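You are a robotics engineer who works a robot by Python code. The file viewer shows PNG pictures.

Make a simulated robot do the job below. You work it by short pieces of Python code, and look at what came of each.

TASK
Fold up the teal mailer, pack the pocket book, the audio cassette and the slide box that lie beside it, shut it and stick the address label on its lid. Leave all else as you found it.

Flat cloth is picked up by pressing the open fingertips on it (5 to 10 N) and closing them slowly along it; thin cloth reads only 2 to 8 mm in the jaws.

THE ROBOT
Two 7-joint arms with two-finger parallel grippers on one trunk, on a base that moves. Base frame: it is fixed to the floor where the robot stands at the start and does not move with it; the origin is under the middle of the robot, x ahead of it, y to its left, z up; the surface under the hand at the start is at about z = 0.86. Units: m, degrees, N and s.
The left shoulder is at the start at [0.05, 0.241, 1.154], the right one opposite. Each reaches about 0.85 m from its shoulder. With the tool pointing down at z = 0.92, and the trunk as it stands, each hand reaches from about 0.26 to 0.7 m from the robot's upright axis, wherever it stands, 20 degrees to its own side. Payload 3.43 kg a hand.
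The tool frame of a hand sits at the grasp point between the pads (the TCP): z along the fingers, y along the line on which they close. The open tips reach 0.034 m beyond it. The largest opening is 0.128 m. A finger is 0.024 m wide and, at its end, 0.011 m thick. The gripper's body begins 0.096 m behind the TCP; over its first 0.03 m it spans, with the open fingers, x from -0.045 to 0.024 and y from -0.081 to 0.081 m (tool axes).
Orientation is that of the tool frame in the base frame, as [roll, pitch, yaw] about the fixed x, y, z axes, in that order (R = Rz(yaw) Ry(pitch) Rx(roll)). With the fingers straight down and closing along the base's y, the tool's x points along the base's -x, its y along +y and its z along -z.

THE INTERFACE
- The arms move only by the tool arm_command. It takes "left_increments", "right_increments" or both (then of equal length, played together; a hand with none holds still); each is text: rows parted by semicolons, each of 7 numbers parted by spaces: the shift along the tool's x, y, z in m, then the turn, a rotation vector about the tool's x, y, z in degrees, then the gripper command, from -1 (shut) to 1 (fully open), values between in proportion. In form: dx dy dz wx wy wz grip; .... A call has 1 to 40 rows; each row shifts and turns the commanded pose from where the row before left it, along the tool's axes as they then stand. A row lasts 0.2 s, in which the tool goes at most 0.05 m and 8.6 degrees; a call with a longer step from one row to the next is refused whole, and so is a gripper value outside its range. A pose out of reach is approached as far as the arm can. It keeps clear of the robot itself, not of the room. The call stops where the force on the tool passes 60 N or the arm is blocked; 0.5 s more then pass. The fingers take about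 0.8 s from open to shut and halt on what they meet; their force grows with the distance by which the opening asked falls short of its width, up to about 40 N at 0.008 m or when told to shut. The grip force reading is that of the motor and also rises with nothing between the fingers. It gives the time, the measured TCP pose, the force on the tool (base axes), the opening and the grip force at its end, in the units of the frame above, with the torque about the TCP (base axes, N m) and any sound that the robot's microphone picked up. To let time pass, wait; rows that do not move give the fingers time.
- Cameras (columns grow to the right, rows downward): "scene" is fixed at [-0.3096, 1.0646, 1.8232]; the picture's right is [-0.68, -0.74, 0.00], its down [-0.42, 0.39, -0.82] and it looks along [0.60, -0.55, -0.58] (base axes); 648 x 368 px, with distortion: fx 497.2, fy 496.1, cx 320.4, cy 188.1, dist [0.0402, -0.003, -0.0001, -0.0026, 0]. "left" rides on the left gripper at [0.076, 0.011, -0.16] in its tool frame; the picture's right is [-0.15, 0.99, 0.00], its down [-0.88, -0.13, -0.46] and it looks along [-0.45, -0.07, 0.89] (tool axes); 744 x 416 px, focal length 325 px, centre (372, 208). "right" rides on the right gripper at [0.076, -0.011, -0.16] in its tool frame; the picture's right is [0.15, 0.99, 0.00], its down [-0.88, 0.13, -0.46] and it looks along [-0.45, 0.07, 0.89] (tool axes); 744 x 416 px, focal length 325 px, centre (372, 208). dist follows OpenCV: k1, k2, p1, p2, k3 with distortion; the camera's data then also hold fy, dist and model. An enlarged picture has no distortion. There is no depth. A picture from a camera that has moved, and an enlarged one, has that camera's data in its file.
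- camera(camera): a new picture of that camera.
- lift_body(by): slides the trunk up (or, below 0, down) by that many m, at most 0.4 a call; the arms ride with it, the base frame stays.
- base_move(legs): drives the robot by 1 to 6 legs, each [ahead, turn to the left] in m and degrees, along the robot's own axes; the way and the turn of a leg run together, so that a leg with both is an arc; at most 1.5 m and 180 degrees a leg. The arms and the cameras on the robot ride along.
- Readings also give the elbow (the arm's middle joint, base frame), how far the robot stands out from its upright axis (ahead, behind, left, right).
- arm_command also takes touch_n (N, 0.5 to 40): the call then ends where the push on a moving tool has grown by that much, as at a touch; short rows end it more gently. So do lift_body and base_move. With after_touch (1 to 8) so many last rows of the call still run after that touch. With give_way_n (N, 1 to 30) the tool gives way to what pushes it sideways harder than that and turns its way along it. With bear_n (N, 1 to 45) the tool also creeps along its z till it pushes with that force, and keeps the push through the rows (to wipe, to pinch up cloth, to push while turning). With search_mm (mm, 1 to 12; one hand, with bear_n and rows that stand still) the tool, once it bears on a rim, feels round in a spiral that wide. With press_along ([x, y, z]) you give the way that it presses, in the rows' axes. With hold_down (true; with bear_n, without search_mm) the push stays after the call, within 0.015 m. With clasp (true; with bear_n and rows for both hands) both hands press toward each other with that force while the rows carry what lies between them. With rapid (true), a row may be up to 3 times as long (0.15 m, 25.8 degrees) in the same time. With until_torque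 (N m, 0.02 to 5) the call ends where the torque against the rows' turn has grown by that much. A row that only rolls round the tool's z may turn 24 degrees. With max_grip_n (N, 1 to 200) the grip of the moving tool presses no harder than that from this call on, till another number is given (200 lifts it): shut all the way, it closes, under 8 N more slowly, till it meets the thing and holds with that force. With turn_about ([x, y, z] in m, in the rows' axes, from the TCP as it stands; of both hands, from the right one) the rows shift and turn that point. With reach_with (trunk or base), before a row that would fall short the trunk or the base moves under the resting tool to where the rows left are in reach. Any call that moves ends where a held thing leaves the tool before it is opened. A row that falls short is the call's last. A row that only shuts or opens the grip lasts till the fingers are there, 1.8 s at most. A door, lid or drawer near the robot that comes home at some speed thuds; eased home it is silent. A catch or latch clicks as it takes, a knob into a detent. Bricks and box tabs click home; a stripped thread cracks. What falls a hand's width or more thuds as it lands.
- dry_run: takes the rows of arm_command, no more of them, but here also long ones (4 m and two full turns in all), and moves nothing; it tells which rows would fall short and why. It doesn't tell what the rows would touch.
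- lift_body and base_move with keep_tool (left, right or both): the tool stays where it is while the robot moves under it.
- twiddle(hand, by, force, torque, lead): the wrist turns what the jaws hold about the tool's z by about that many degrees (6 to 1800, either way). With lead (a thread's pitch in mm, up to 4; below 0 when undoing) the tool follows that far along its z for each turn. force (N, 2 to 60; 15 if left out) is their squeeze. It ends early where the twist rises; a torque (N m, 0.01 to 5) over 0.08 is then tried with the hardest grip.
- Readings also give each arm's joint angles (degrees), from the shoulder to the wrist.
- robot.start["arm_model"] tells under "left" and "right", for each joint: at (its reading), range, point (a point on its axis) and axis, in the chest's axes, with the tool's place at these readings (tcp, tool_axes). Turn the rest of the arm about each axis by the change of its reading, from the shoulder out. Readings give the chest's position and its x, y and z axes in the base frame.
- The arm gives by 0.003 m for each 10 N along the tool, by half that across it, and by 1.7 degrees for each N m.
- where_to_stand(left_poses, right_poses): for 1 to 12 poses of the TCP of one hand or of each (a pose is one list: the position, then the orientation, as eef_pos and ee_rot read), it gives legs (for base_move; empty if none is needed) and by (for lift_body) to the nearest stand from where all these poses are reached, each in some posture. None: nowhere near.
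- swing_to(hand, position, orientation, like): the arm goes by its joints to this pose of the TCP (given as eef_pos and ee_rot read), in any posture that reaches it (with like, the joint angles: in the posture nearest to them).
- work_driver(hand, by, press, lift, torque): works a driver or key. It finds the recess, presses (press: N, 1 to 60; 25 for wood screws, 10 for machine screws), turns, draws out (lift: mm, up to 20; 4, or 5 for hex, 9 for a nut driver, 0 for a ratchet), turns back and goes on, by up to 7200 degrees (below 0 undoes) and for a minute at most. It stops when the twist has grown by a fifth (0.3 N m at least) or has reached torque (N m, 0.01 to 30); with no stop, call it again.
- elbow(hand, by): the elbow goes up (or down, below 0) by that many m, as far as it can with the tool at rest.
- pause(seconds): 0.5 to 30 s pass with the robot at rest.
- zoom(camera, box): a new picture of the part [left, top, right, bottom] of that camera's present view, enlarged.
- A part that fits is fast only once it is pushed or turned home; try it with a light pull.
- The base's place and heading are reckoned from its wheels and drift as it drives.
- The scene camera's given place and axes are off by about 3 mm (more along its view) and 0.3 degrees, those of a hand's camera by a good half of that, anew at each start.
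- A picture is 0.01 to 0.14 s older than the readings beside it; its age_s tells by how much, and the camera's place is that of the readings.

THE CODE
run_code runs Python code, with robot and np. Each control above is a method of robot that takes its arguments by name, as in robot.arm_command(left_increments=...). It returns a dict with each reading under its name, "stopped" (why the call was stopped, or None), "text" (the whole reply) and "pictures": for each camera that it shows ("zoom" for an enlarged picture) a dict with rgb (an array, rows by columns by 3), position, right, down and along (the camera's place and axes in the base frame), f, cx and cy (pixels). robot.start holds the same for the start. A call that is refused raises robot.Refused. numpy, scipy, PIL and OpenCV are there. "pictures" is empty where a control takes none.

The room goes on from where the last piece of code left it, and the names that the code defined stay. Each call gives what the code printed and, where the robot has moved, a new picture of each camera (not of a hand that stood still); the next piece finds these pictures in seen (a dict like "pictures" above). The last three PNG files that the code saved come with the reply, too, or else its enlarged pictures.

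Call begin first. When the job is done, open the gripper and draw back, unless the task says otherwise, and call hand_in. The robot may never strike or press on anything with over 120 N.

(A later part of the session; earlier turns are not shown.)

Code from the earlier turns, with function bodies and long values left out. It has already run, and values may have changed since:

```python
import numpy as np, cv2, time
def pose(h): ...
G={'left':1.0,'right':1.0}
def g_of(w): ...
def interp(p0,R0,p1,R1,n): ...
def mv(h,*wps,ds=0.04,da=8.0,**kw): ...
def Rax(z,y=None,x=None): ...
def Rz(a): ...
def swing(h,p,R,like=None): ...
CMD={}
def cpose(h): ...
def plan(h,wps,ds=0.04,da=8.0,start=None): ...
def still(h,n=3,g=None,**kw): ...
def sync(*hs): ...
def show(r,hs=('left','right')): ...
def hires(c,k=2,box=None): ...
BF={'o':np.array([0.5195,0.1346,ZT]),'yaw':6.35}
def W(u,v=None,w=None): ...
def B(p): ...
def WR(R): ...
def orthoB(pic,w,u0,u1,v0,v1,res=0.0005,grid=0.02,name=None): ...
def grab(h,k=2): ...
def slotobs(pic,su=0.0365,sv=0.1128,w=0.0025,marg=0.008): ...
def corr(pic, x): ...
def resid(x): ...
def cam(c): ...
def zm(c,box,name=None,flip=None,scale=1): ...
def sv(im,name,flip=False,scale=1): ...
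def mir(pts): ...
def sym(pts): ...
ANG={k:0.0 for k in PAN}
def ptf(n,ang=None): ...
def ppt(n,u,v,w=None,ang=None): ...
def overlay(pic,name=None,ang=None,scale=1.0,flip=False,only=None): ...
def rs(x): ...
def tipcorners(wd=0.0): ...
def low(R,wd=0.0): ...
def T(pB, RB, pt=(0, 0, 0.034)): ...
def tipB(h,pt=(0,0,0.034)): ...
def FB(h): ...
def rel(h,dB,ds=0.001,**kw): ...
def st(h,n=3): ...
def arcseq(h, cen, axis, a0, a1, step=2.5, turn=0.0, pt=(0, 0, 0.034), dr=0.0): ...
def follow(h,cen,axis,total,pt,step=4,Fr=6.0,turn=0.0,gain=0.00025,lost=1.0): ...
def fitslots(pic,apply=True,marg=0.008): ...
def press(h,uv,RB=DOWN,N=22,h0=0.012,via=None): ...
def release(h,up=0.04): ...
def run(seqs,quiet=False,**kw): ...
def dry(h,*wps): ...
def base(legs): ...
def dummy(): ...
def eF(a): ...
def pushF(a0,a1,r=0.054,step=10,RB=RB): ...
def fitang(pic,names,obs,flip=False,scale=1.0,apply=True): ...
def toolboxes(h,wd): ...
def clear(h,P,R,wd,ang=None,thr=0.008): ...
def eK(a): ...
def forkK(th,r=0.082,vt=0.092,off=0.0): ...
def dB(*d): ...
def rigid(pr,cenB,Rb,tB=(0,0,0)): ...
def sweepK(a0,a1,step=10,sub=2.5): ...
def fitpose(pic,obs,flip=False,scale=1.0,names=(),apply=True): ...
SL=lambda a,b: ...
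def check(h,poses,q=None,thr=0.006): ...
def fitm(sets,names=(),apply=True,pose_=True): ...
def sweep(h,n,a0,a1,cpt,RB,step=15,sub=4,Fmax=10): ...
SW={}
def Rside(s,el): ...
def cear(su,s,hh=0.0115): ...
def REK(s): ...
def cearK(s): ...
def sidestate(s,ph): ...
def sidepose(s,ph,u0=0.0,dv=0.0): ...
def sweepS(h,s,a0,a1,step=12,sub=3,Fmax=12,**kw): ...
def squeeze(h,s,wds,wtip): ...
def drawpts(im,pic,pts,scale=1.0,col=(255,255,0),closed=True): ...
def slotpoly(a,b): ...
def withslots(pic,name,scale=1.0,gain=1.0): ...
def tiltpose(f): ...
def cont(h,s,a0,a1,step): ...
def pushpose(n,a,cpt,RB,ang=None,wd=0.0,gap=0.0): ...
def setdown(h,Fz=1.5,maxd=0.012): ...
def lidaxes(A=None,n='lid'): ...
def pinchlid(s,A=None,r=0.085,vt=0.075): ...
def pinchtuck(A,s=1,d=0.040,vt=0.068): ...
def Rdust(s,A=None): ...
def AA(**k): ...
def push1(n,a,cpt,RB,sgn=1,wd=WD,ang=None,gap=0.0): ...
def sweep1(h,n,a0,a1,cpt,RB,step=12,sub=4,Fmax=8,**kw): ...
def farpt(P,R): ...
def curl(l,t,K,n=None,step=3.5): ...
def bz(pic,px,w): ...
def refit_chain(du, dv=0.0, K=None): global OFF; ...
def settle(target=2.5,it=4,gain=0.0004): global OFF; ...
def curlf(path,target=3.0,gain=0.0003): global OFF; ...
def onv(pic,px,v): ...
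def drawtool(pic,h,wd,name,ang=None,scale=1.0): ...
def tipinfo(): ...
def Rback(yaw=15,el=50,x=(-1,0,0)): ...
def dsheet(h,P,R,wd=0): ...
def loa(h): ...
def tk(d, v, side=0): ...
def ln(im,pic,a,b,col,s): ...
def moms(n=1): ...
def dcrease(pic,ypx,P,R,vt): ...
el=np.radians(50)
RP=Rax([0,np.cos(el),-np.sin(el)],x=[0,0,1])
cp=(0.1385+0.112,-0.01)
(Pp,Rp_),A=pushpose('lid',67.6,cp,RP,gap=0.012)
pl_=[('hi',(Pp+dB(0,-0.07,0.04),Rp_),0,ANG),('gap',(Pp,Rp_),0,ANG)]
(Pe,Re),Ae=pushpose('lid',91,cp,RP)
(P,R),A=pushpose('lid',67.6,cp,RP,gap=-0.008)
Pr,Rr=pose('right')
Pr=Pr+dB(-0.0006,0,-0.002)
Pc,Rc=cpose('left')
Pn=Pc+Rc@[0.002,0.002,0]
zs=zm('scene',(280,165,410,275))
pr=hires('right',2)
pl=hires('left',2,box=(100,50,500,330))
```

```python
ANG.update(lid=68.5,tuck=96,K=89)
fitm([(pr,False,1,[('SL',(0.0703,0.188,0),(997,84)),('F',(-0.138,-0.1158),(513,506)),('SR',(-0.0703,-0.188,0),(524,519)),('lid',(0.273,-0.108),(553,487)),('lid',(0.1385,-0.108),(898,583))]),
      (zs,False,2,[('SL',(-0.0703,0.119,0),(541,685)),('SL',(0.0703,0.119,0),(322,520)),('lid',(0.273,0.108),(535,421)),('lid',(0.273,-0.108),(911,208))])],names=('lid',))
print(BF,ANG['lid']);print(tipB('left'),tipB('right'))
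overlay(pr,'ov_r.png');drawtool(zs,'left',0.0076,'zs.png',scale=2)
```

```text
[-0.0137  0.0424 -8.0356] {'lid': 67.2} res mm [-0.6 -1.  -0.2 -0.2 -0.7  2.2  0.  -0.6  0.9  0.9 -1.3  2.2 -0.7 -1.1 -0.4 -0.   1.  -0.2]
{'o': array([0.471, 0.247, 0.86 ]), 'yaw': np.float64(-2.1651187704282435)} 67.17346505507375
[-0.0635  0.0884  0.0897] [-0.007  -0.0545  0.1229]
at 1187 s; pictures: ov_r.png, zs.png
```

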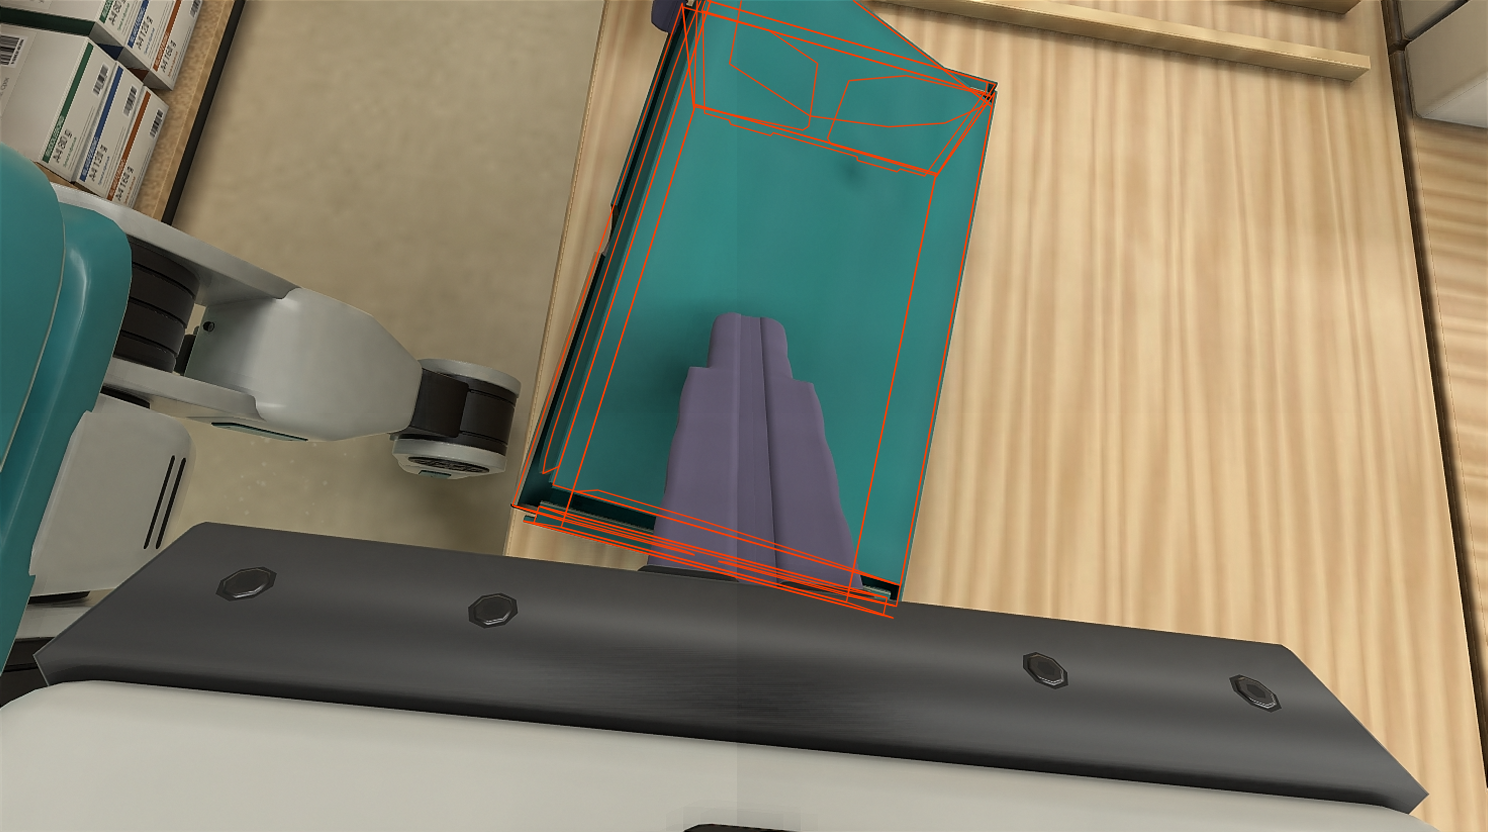

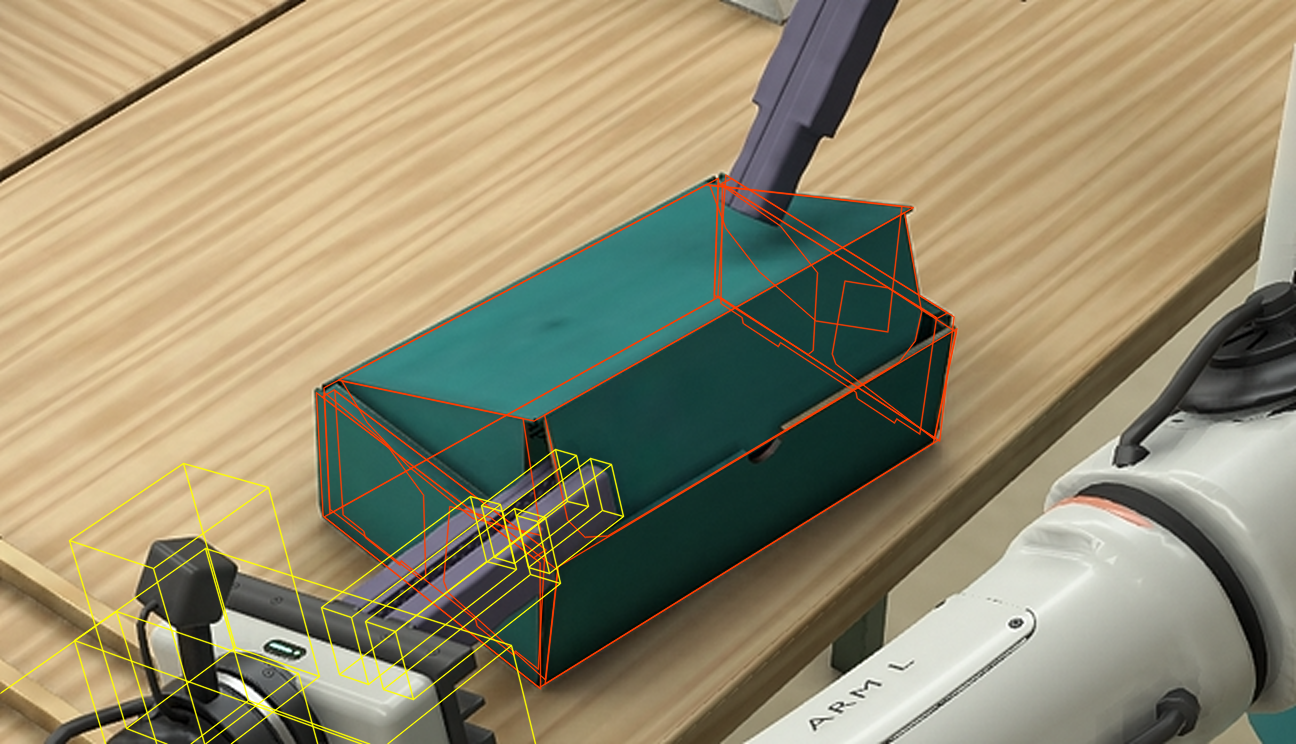

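```python
el=np.radians(55);RP=Rax([0,np.cos(el),-np.sin(el)],x=[0,0,1])
cp=(0.1385+0.003,-0.02)
(Pp,Rp_),A=pushpose('lid',67.2,cp,RP,gap=0.012)
check('right',[('gap',(Pp,Rp_),0,ANG)],thr=0.015)
P,R=pose('right');CMD['right']=None
mv('right',(P+[0,0,0.012],R),(Pp+[0,0,0.02],Rp_),(Pp,Rp_),ds=0.02,quiet=True)
r=mv('right',(Pp+[0,0,-0.028],Rp_),ds=0.002,quiet=True,touch_n=8);still('right',3);loa('right');st('left')
zs=zm('scene',(280,165,410,275));drawtool(zs,'left',0.0076,'zs.png',scale=1.5)
```

```text
gap [ 99.  22. -98.  91. -72.  51. -17.]  {'tip-/K': 14.1, 'tip-/lid': 11.1}
  (touch)
t=1192.2 stop=None
 right p=[0.5475, 0.205, 0.9664] r=[180.0, -35.3, 87.8] F=[0.5, -0.9, 2.0] T=[0.01, 0.01, 0.0] w=0.0001 gf=31.2 q=[ 97  22 -98  92 -74  50 -17] 
right F [ 0.5 -0.9  2. ] T [0.01 0.01 0.  ] line through [ 0.074 -0.035  0.109] TCP [ 0.078 -0.039  0.106]
left tip [-0.0625  0.0891  0.0893] F [-0.6  0.2  0.8] T [0.01, -0.04, 0.03] w 0.0076
at 1193 s; pictures: scene, right, zs.png
```

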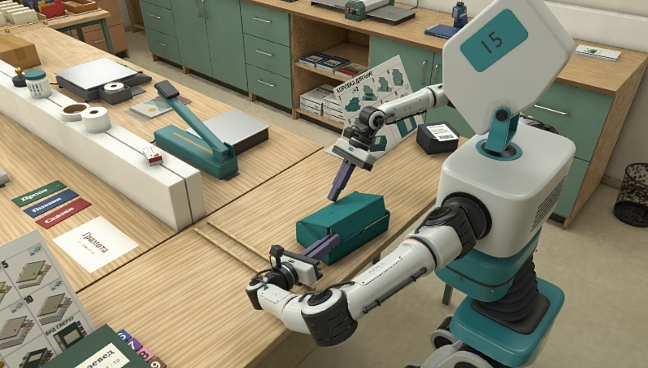

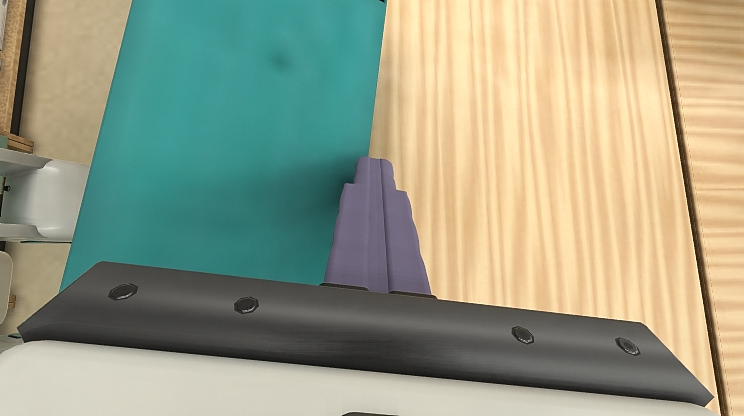

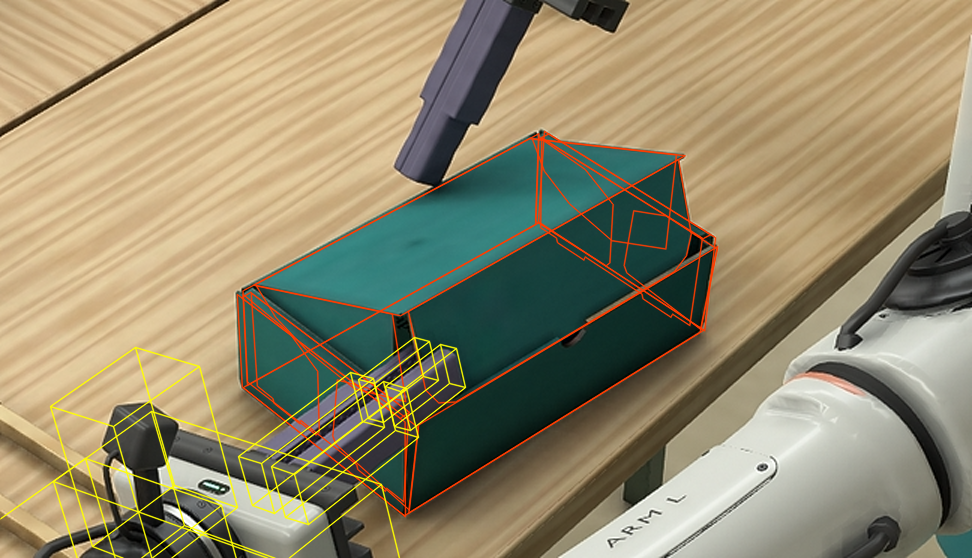

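```python
P,R=pose('right');CMD['right']=None
mv('right',(P+[0,0,0.008],R),(P+dB(-0.009,0,0.008),R),quiet=True)
r=mv('right',(P+dB(-0.009,0,-0.008),R),ds=0.002,quiet=True,touch_n=3)
P,R=pose('right');CMD['right']=None
for i in range(4):
    P=P+[0,0,-0.0012];run({'right':[(P,R,-1)]*4},quiet=True)
    if FB('right')[2]>6.5: break
loa('right');st('left')
# square the left hand about its fingertip and open wider, outward
Pc,Rc=cpose('left');tB=B(Pc+Rc@[0,0,0.034-0.015]);RB=Rz(-BF['yaw'])@Rc
yaw=np.degrees(np.arctan2(RB[0,2],-RB[1,2]));print('yaw',yaw)
Pn,Rn=rigid((Pc,Rc),tB,Rz(-yaw));Pn=Pn+Rn@[-0.001,0.0025,0]
run({'left':[(a,b,g_of(0.0125)) for a,b in interp(Pc,Rc,Pn,Rn,4)]+[(Pn,Rn,g_of(0.0125))]*3},quiet=True);st('left');st('right')
zm('left',(320,110,420,230),'zc.png')
for k in range(1,8):
    Pk=Pn+dB(0,0.005*k,0);run({'left':[(Pk,Rn,G['left'])]*3},quiet=True);print(k,tipB('left').round(4),FB('left').round(1),FB('right').round(1))
    if np.linalg.norm(FB('left'))>5: break
zs=zm('scene',(280,165,410,275));drawtool(zs,'left',0.0125,'zs.png',scale=1.5)
```

```text
(touch)
right F [ 0.1 -1.   7. ] T [ 0.04  0.05 -0.01] line through [ 0.063 -0.034  0.112] TCP [ 0.07  -0.039  0.111]
left tip [-0.0627  0.0889  0.0894] F [ 0.2  0.1 -1.2] T [0.01, -0.02, -0.02] w 0.0076
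yaw 8.035567706091607
left tip [-0.0681  0.0899  0.0876] F [ 0.6 -0.2 -0.5] T [0.04, 0.0, 0.05] w 0.0125
right tip [ 0.0696 -0.0193  0.0835] F [ 0.2 -0.8  7.1] T [0.04, 0.04, 0.03] w 0.0001
1 [-0.0689  0.0924  0.0877] [ 1.9 -1.5  1.1] [ 0.2 -0.1  7.4]
2 [-0.069   0.0984  0.0882] [ 1.2 -0.6 -1.1] [-0.6  0.2  7.2]
3 [-0.0673  0.1051  0.0883] [ 0.1 -0.7  0.7] [-0.6  0.4  6.1]
4 [-0.0692  0.1082  0.0889] [-0.3  0.8  0.1] [ 0.7 -1.   7.1]
5 [-0.0687  0.114   0.0884] [ 0.1 -0.5  0.1] [-0.6 -0.7  6.6]
6 [-0.0682  0.1193  0.088 ] [-0.6  0.4 -0.1] [-0.1 -0.2  7.4]
7 [-0.0687  0.1239  0.0883] [-0.   0.4  0.3] [-0.1 -0.3  6.2]
at 1207 s; pictures: scene, right, left, zc.png, zs.png
```

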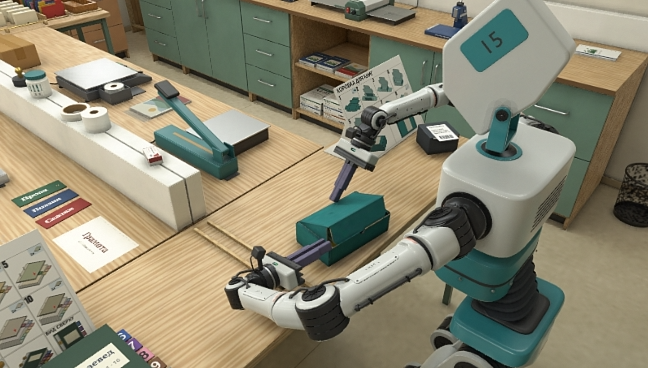

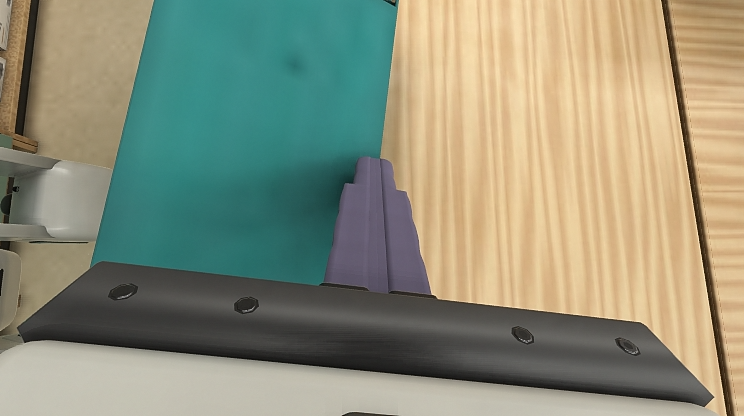

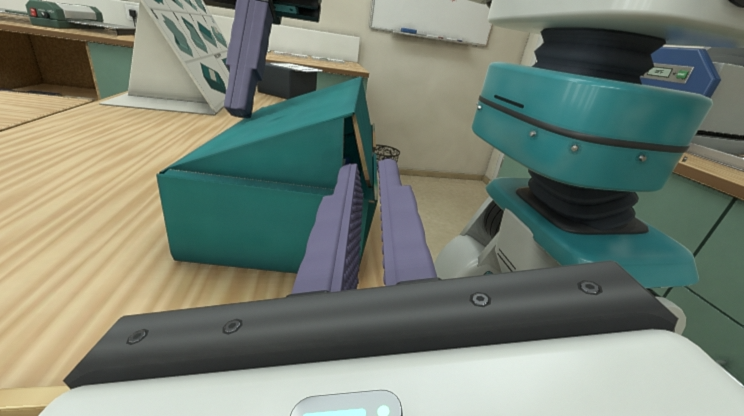

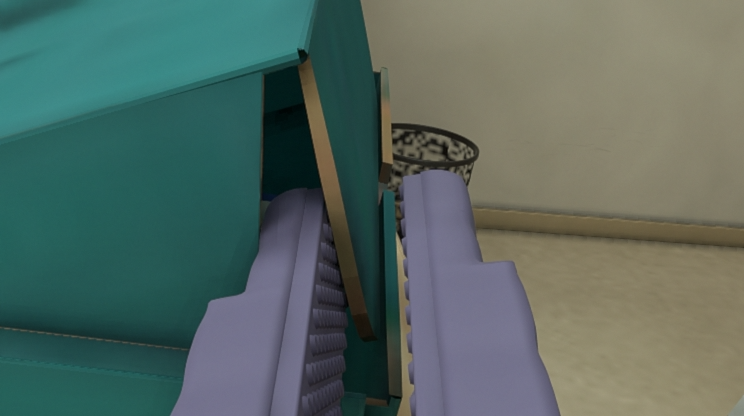

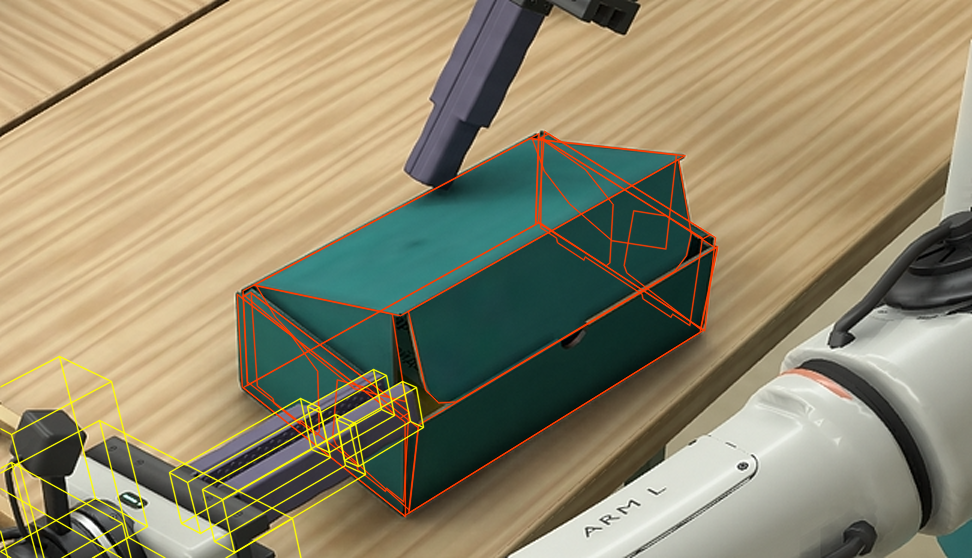

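```python
el=np.radians(45);RL=Rax([0,-np.cos(el),-np.sin(el)],x=[0,0,1])
cl=(0.1385+0.112,0.04)
(Pp,Rp_),A=pushpose('lid',67.2,cl,RL,gap=0.01)
Pc,Rc=cpose('left')
wl=[('out',(Pc+dB(0,0.02,0.01),Rc),0.0125,ANG),('up',(Pc+dB(0.01,0.01,0.075),Rc),0,ANG),('hi',(Pp+dB(0,0.02,0.025),Rp_),0,ANG),('gap',(Pp,Rp_),0,ANG)]
(Pe,Re),Ae=pushpose('lid',91,cl,RL);check('left',wl+[('end',(Pe,Re),0,Ae)],thr=0.008)
r=dry('left',*[w[1] for w in wl],(Pe,Re))
if 'every row is in reach' in r['text']:
    mv('left',wl[0][1],quiet=True);G['left']=-1
    mv('left',*[w[1] for w in wl[1:]],ds=0.025,quiet=True)
    ok=sweep('left','lid',63,83,cl,RL,step=5,sub=2,Fmax=7);st('left');st('right')
zs=zm('scene',(280,165,410,275));overlay(zs,'zs.png',AA(lid=SW['a'],tuck=93),1.5)
```

```text
out [  58.   73.  -86.   76.   -5.   95. -101.]  {}
up [ 64.  77. -83.  83.  -4.  92. -92.]  {}
hi [ 89.  69. -78. 104. -48.  79. -63.]  {}
gap [ 86.  68. -79. 107. -50.  74. -62.]  {}
end [ 80.  72. -83. 111. -53.  68. -67.]  {'tip+/lid': -0.1, 'tip-/lid': -0.1}
every row is in reach
lid 68:2.3/2.4 73:1.0/1.1 78:1.3/1.8 83:2.3/2.4
left tip [-0.0402  0.0396  0.096 ] F [0.3 0.1 1.3] T [-0.03, 0.01, 0.03] w 0.0
right tip [ 0.0673 -0.0191  0.0794] F [-0.7 -0.2  3.6] T [0.07, 0.07, 0.0] w 0.0001
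at 1218 s; pictures: scene, right, left, zs.png
```

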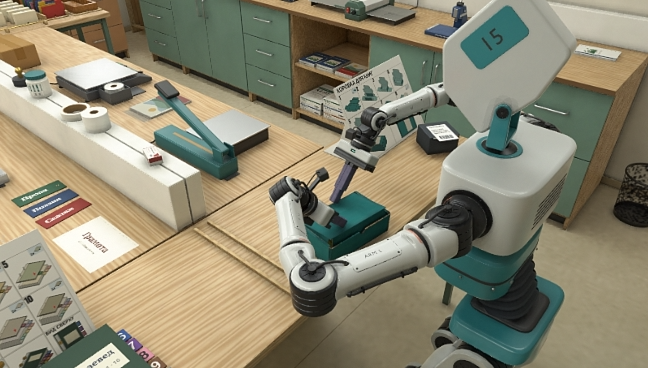

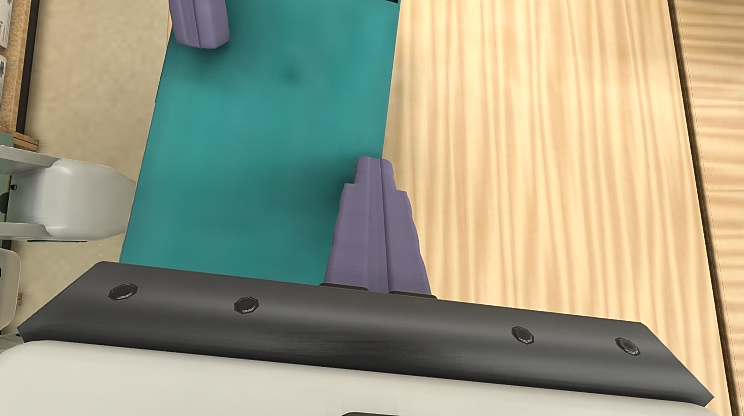

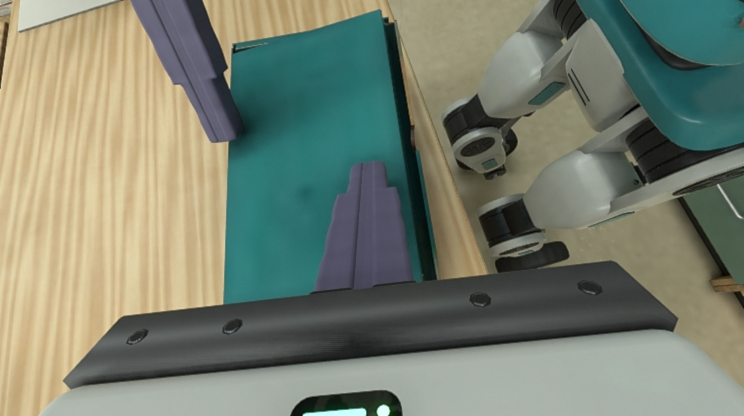

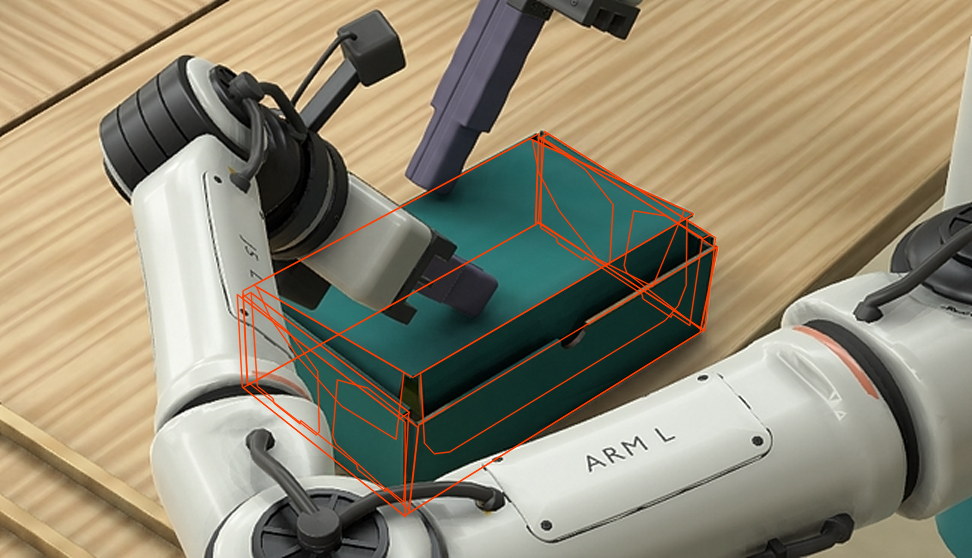

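```python
P,R=cpose('right')
el=np.radians(12);Rv=Rax([0,np.cos(el),-np.sin(el)],x=[0,0,1])
mv('right',(P+[0,0,0.03],R),T([-0.02,-0.17,0.15],Rv),ds=0.025,quiet=True)
Pv=T([-0.05,-0.19,0.085],Rv);mv('right',(Pv[0],Pv[1],1),ds=0.02,quiet=True)
a=83
for a1 in (86,88,89.5,90.5,91.5,92.5,93.5,94.5):
    ok=sweep('left','lid',a,a1,cl,RL,step=5,sub=1,Fmax=6);a=a1;print('    tip',tipB('left').round(4))
    if not ok: break
pr=hires('right',2);overlay(pr,'ov_r.png',AA(lid=91,tuck=88));sv(pr['rgb'],'r.png')
zs=zm('scene',(280,165,410,275),'zs.png',scale=1.5)
```

```text
lid 86:0.7/1.4
    tip [-0.0404  0.04    0.0905]
lid 88:0.7/1.1
    tip [-0.042   0.0394  0.0863]
lid 90:1.8/1.8
    tip [-0.0417  0.0404  0.0825]
lid 90:0.8/1.2
    tip [-0.0413  0.0394  0.0805]
lid 92:0.9/1.2
    tip [-0.0427  0.0388  0.0791]
lid 92:1.3/1.9
    tip [-0.0421  0.039   0.0764]
lid 94:3.0/3.1
    tip [-0.0422  0.039   0.0761]
lid 94:8.0/8.6 HALT [1.512  2.3588 8.1   ]
    tip [-0.0422  0.0391  0.0759]
at 1230 s; pictures: scene, right, left, ov_r.png, r.png, zs.png
```

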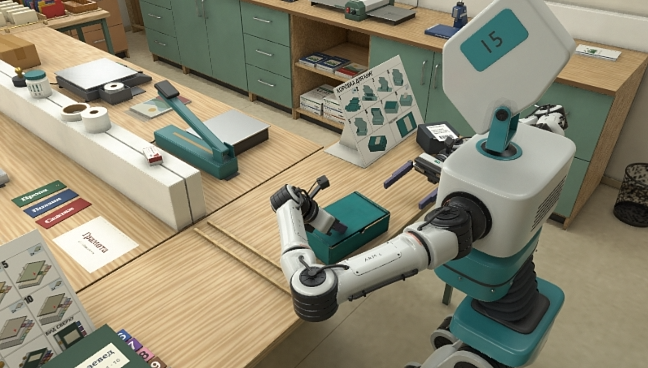

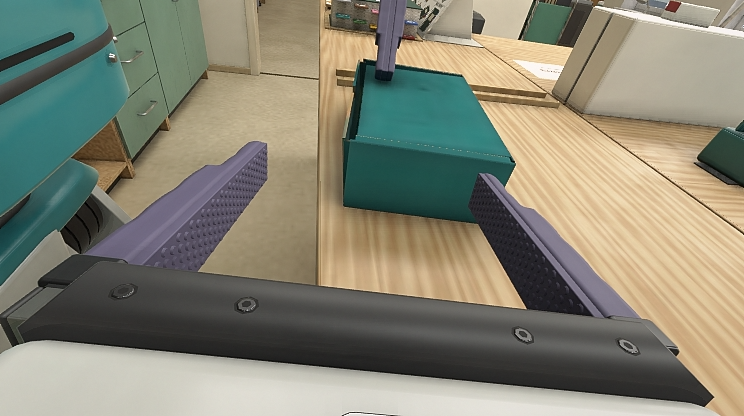

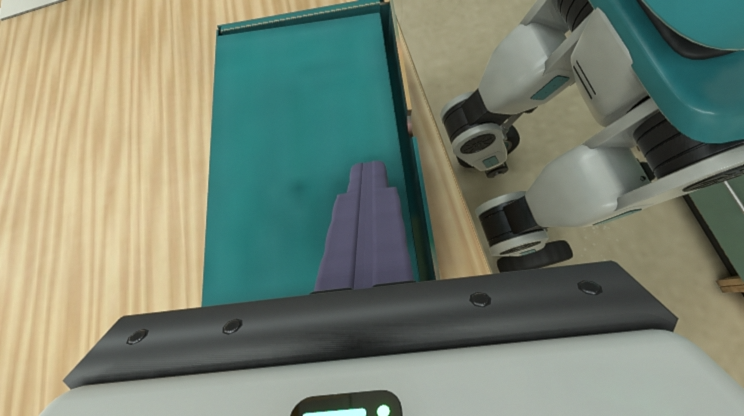

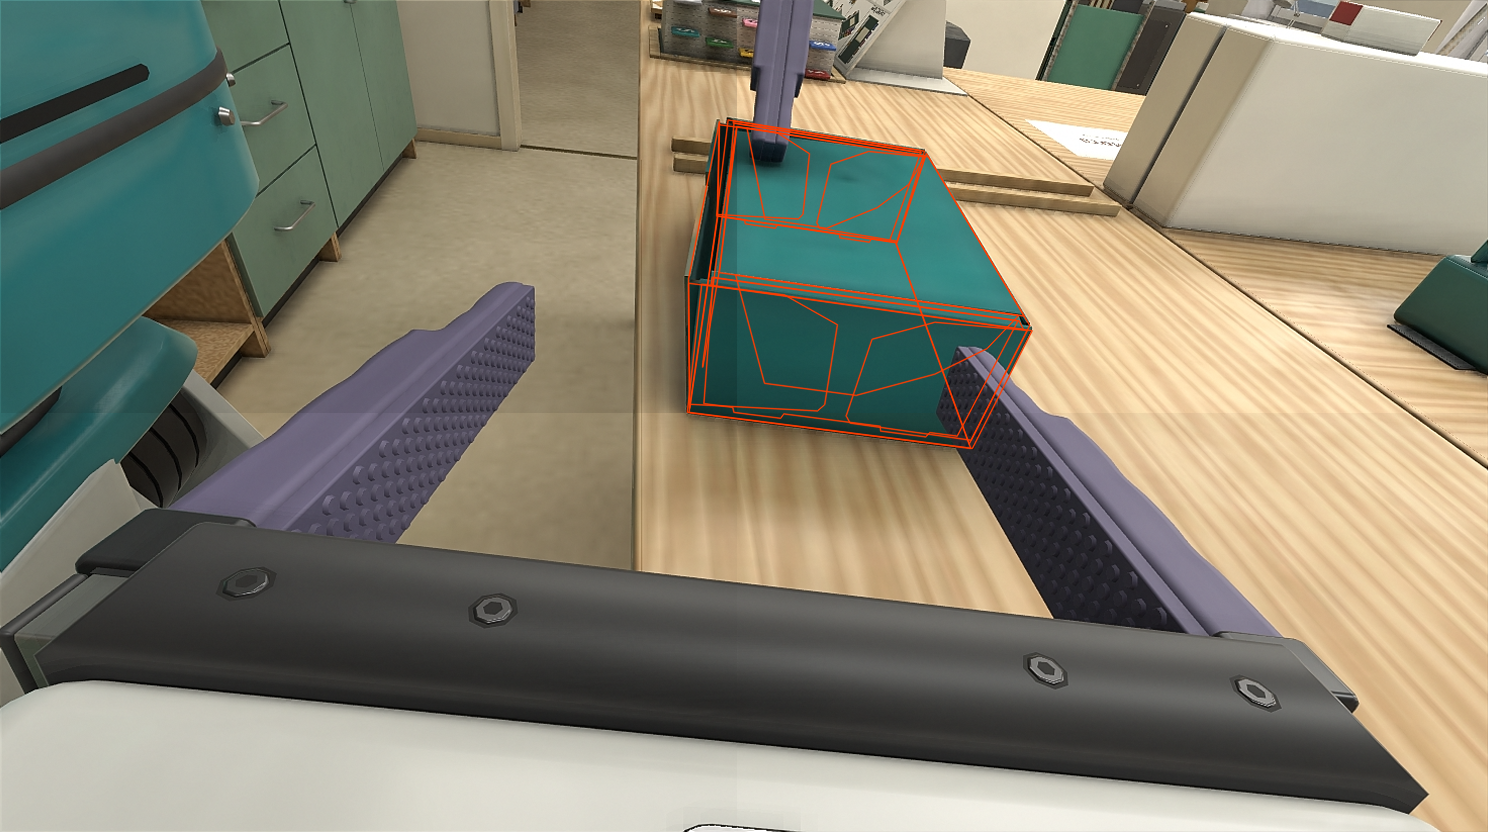

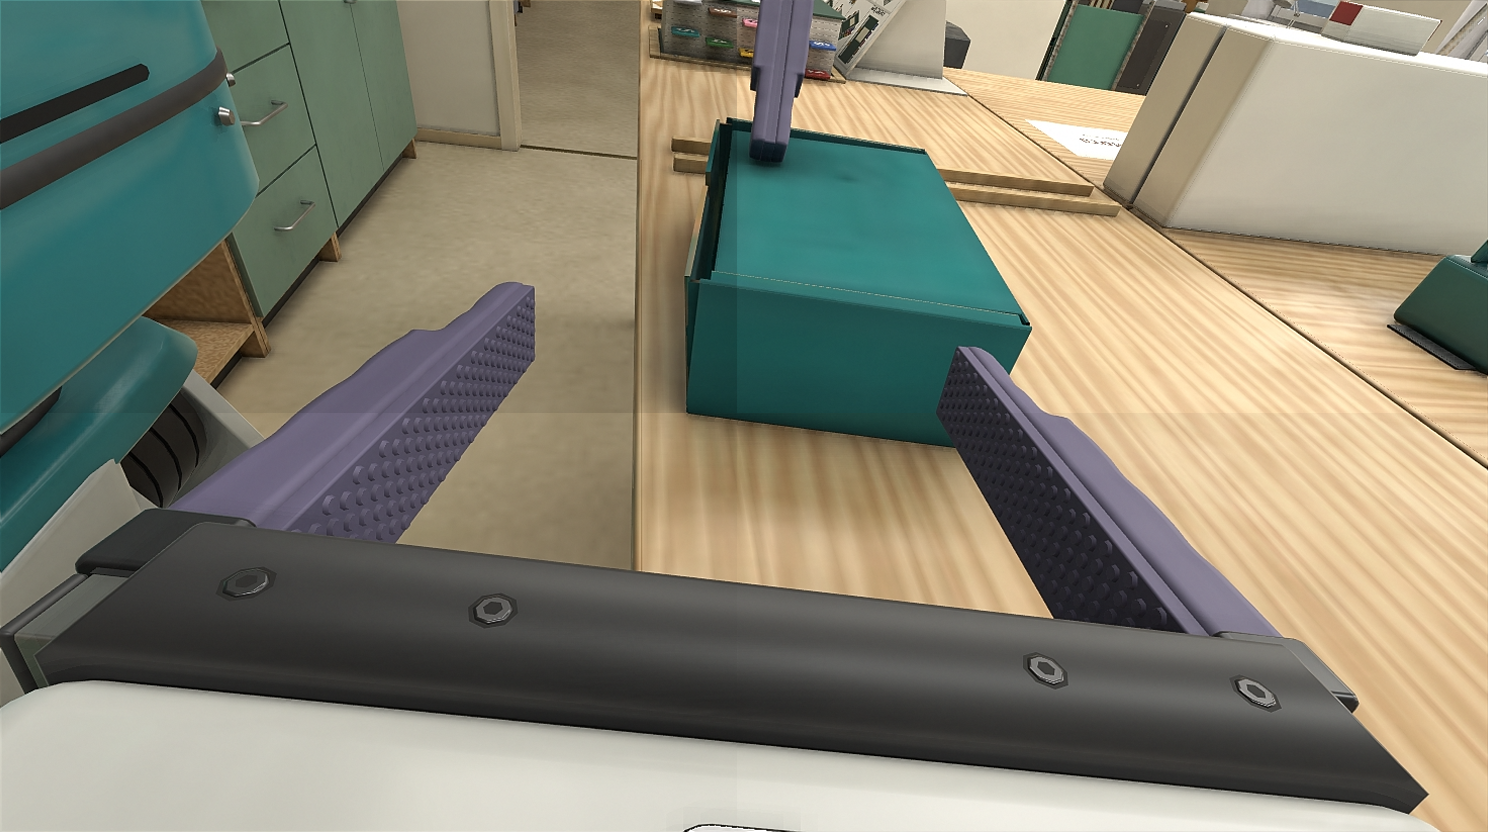

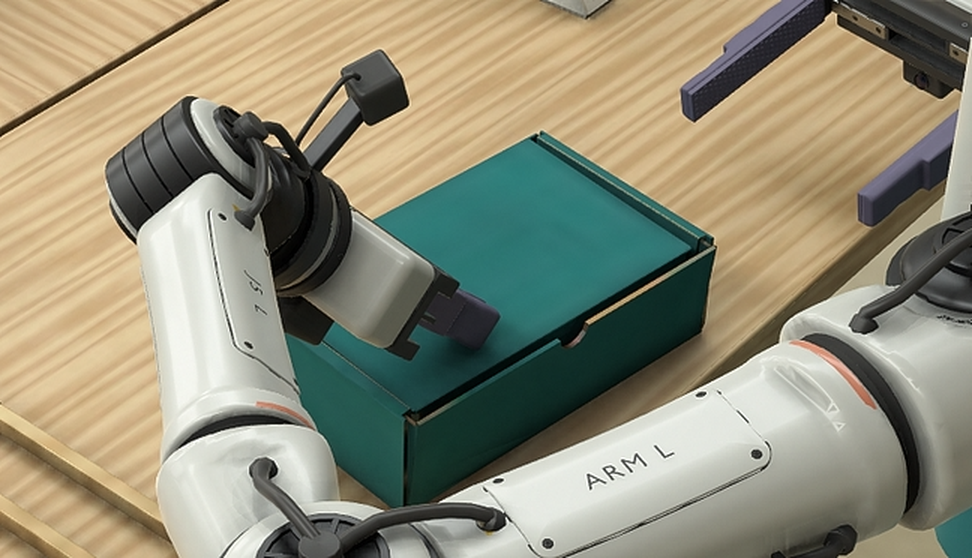

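```python
ANG.update(lid=92.5,tuck=88)
y_,e_=np.radians(22),np.radians(30)
RF=Rax([np.sin(y_),np.cos(y_)*np.cos(e_),-np.cos(y_)*np.sin(e_)],x=[0,0,1])
cf=(-0.0695-0.052,-0.035)
(Pg,Rg),A=pushpose('F',84.5,cf,RF,gap=0.012)
wr=[('a',T([-0.10,-0.16,0.085],Rv),0,ANG),('gap',(Pg,Rg),0,ANG)]
(Pe,Re),Ae=pushpose('F',91,cf,RF)
check('right',wr+[('end',(Pe,Re),0,Ae)],thr=0.012)
r=dry('right',*[w[1] for w in wr],(Pe,Re))
```

```text
a [ 37.  76. -72. 137. -31.  19. -97.]  {}
gap [  86.   22. -121.  144.   -6.  -66.  -84.] IKERR 0.0015 0.2 {'tip+/F': 11.2}
end [  89.   24. -121.  142.   -4.  -61.  -84.]  {'tip+/F': -0.5, 'tip-/F': 9.0, 'tip+/lid': 4.4, 'tip+/tuck': 4.4}
right hand would fall short: row 2, 3 (row 2: joint 4 at its end (1 is at the shoulder); short by 0.088 m and 20.0 degrees; another posture of the arm reaches the last pose; with reach_with the robot looks for a place from which the rows are in reach)
at 1230 s; pictures: scene
```

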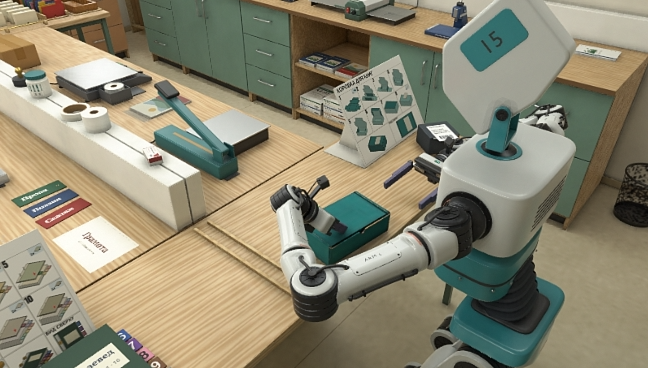

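```python
def Rf(y,e,roll=0):
    y_,e_=np.radians(y),np.radians(e)
    return Rax([np.sin(y_),np.cos(y_)*np.cos(e_),-np.cos(y_)*np.sin(e_)],x=[0,0,1])@Rz(roll)
for y,e,v,roll in ((10,30,-0.03,0),(10,45,-0.03,0),(8,55,-0.03,0),(8,20,-0.05,0),(10,40,-0.01,0)):
    RF=Rf(y,e,roll);cf=(-0.0695-0.052,v)
    (Pg,Rg),A=pushpose('F',84.5,cf,RF,gap=0.01);(Pe,Re),Ae=pushpose('F',91,cf,RF)
    print(y,e,v);check('right',[('gap',(Pg,Rg),0,ANG),('end',(Pe,Re),0,Ae)],thr=0.006)
    r=dry('right',T([-0.09,-0.14,0.10],Rf(0,e*0.7)),(Pg,Rg),(Pe,Re))
```

```text
10 30 -0.03
gap [ 102.   24. -130.  139.  -10.  -40.  -76.]  {}
end [ 103.   26. -130.  137.  -10.  -36.  -76.]  {'tip+/F': -0.3, 'fin+/F': 3.9, 'tip+/lid': 4.3, 'tip+/tuck': 3.8}
every row is in reach
10 45 -0.03
gap [ 127.    6. -132.  137.   12.  -32.  -62.]  {}
end [ 127.    8. -133.  135.   11.  -28.  -63.]  {'tip+/F': -0.4, 'tip+/lid': 4.7, 'tip+/tuck': 4.1}
every row is in reach
8 55 -0.03
gap [ 141.   -5. -133.  132.   21.  -16.  -55.]  {}
end [ 141.   -4. -135.  129.   20.  -13.  -56.]  {'tip+/F': -0.4, 'tip+/lid': 4.7, 'tip+/tuck': 3.9}
every row is in reach
8 20 -0.05
gap [  87.   40. -127.  138.  -32.  -30.  -78.]  {}
end [  88.   41. -126.  136.  -32.  -26.  -77.]  {'tip+/F': -0.6, 'fin+/F': 1.1, 'tip+/lid': 4.0, 'fin+/lid': 5.7, 'tip+/tuck': 3.9, 'fin+/tuck': 5.8, 'fin+/eFR': 4.0, 'fin+/SR': 2.8, 'fin+/pR': 5.6}
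every row is in reach
10 40 -0.01
gap [ 120.    7. -131.  136.    6.  -36.  -64.]  {}
end [ 120.    9. -132.  134.    5.  -33.  -64.]  {'tip+/F': -0.2, 'fin+/F': 5.9, 'tip+/lid': 4.6, 'tip+/tuck': 4.0}
every row is in reach
at 1230 s; pictures: scene
```

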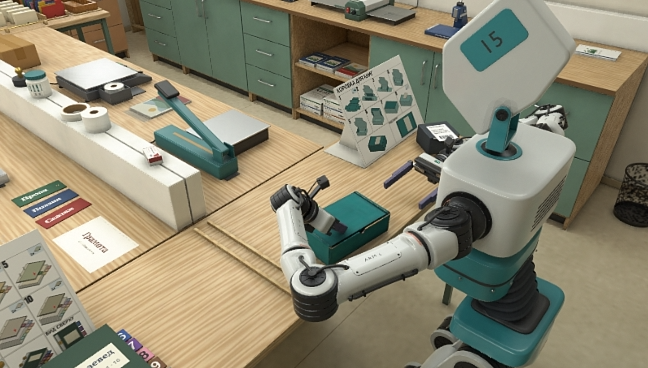

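```python
RF=Rf(10,45);cf=(-0.0695-0.052,-0.03)
(Pg,Rg),A=pushpose('F',84.5,cf,RF,gap=0.01)
G['right']=-1
mv('right',T([-0.09,-0.15,0.11],Rf(0,30)),(Pg+dB(-0.005,-0.02,0.04),Rg),(Pg,Rg),ds=0.02,quiet=True);st('right');st('left')
a=78
for a1 in (82,85,87,89,91,93,95):
    ok=sweep('right','F',a,a1,cf,RF,step=5,sub=1.5,Fmax=5.5);a=a1;print('    tip',tipB('right').round(4),FB('left').round(1))
    if not ok: break
pl=hires('left',2,box=(180,0,500,320));sv(pl['rgb'][0:650,350:1050],'l.png')
zs=zm('scene',(280,165,410,275),'zs.png',scale=1.5)
```

```text
t=1231.7 stop=None
 right p=[0.3744, 0.0759, 0.9869] r=[-179.6, -59.1, 87.0] F=[0.3, -0.4, -0.5] T=[0.0, 0.0, -0.06] w=0.0000 gf=30.9 q=[ 72  69 -84 144 -90  31 -14] 
  >> right hand out of reach, approached as far as the arm can: row 5 (row 5: joint 4 at its end (1 is at the shoulder); short by 0.014 m and 3.0 degrees)
Traceback (most recent call last):
  File "code147", line 4, in <module>
    mv('right',T([-0.09,-0.15,0.11],Rf(0,30)),(Pg+dB(-0.005,-0.02,0.04),Rg),(Pg,Rg),ds=0.02,quiet=True);st('right');st('left')
    ~~^^^^^^^^^^^^^^^^^^^^^^^^^^^^^^^^^^^^^^^^^^^^^^^^^^^^^^^^^^^^^^^^^^^^^^^^^^^^^^^^^^^^^^^^^^^^^^^^^
  File "code3", line 44, in mv
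    return run({h:plan(h,wps,ds,da)},**kw)
  File "code25", line 33, in run
    if oor and STRICT[0]: raise RuntimeError('out of reach')
                          ^^^^^^^^^^^^^^^^^^^^^^^^^^^^^^^^^^
RuntimeError: out of reach
at 1232 s; pictures: scene, right
```

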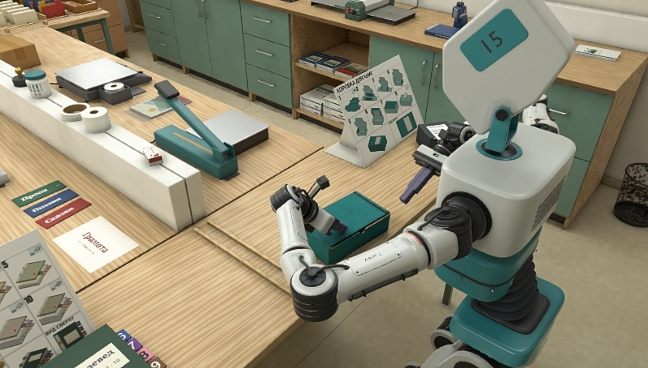

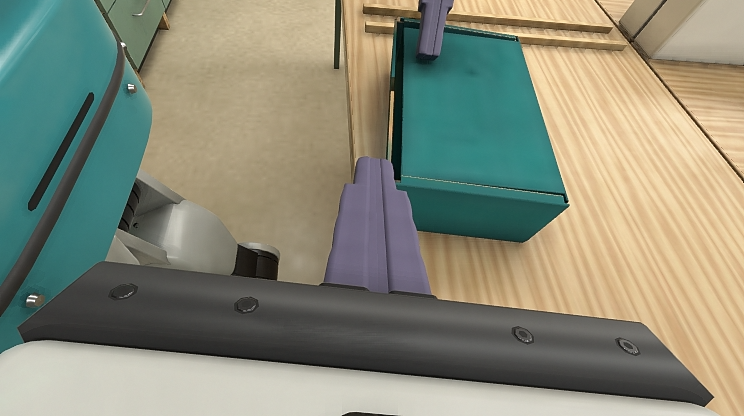

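```python
sync('right','left');st('right');st('left')
P,R=cpose('right')
w1=T([-0.075,-0.06,0.115],Rf(0,33));w2=T([-0.095,-0.025,0.10],Rf(6,42))
r=dry('right',w1,w2,(Pg,Rg),pushpose('F',92,cf,RF)[0])
check('right',[('w1',w1,0,ANG),('w2',w2,0,ANG),('g',(Pg,Rg),0,ANG)])
```

```text
right sync diff mm [ 0.3 -0.1  0.1] deg [0. 0. 0.]
left sync diff mm [-0.5593 -1.012   2.6833] deg [ 0.0913 -0.2162 -0.1229]
right tip [-0.0896 -0.1456  0.1095] F [-0.   0.1  0.2] T [0.03, -0.01, 0.01] w 0.0
left tip [-0.0421  0.039   0.0759] F [0.6 2.4 7.2] T [-0.05, 0.0, 0.01] w 0.0
every row is in reach
w1 [  77.   47.  -84.  135. -107.   37.   10.]  {}
w2 [  76.   30.  -82.  136. -124.   59.   37.]  {}
g [  71.   27.  -87.  137. -138.   64.   46.]  {}
at 1234 s; pictures: scene
```

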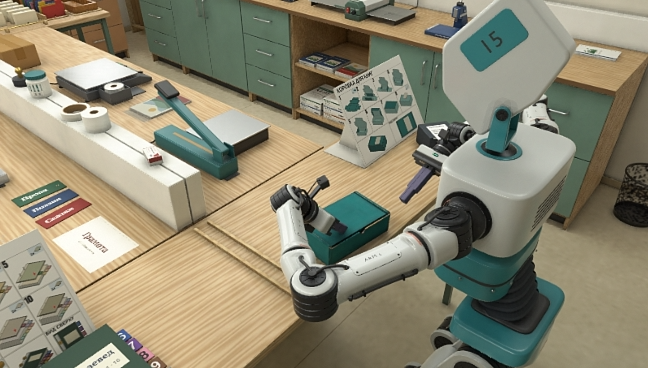

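```python
mv('right',w1,w2,(Pg,Rg),ds=0.015,da=5,quiet=True);st('right');st('left')
a=78
for a1 in (82,85,87,89,91,93,95):
    ok=sweep('right','F',a,a1,cf,RF,step=5,sub=1.5,Fmax=5.5);a=a1;print('    tip',tipB('right').round(4),FB('left').round(1))
    if not ok: break
pl=hires('left',2,box=(180,0,500,320));sv(pl['rgb'][0:650,350:1050],'l.png')
zs=zm('scene',(280,165,410,275),'zs.png',scale=1.5)
```

```text
right tip [-0.0988 -0.0286  0.0513] F [ 0.  -0.4  0.2] T [-0.02, 0.0, -0.01] w 0.0
left tip [-0.0421  0.039   0.0759] F [0.5 1.1 7.3] T [-0.1, 0.02, 0.02] w 0.0
F 82:-0.9/1.6
    tip [-0.0917 -0.0291  0.0518] [-0.2  1.5  6.5]
F 85:-0.1/0.6
    tip [-0.0892 -0.0276  0.0534] [0.7 1.1 7.2]
F 87:1.6/3.0
    tip [-0.0869 -0.0292  0.0517] [0.5 1.6 6.2]
F 89:3.0/3.7
    tip [-0.0864 -0.0298  0.0522] [0.7 1.1 6.1]
F 91:2.9/3.9
    tip [-0.0826 -0.0295  0.0531] [1.1 0.7 5.8]
F 93:2.8/3.5
    tip [-0.0821 -0.0297  0.0545] [1.2 0.6 6.4]
F 95:4.5/5.5 HALT [-4.5871 -3.0755 -0.4   ]
    tip [-0.0794 -0.0304  0.0527] [1.6 1.3 6.3]
at 1247 s; pictures: scene, right, l.png, zs.png
```

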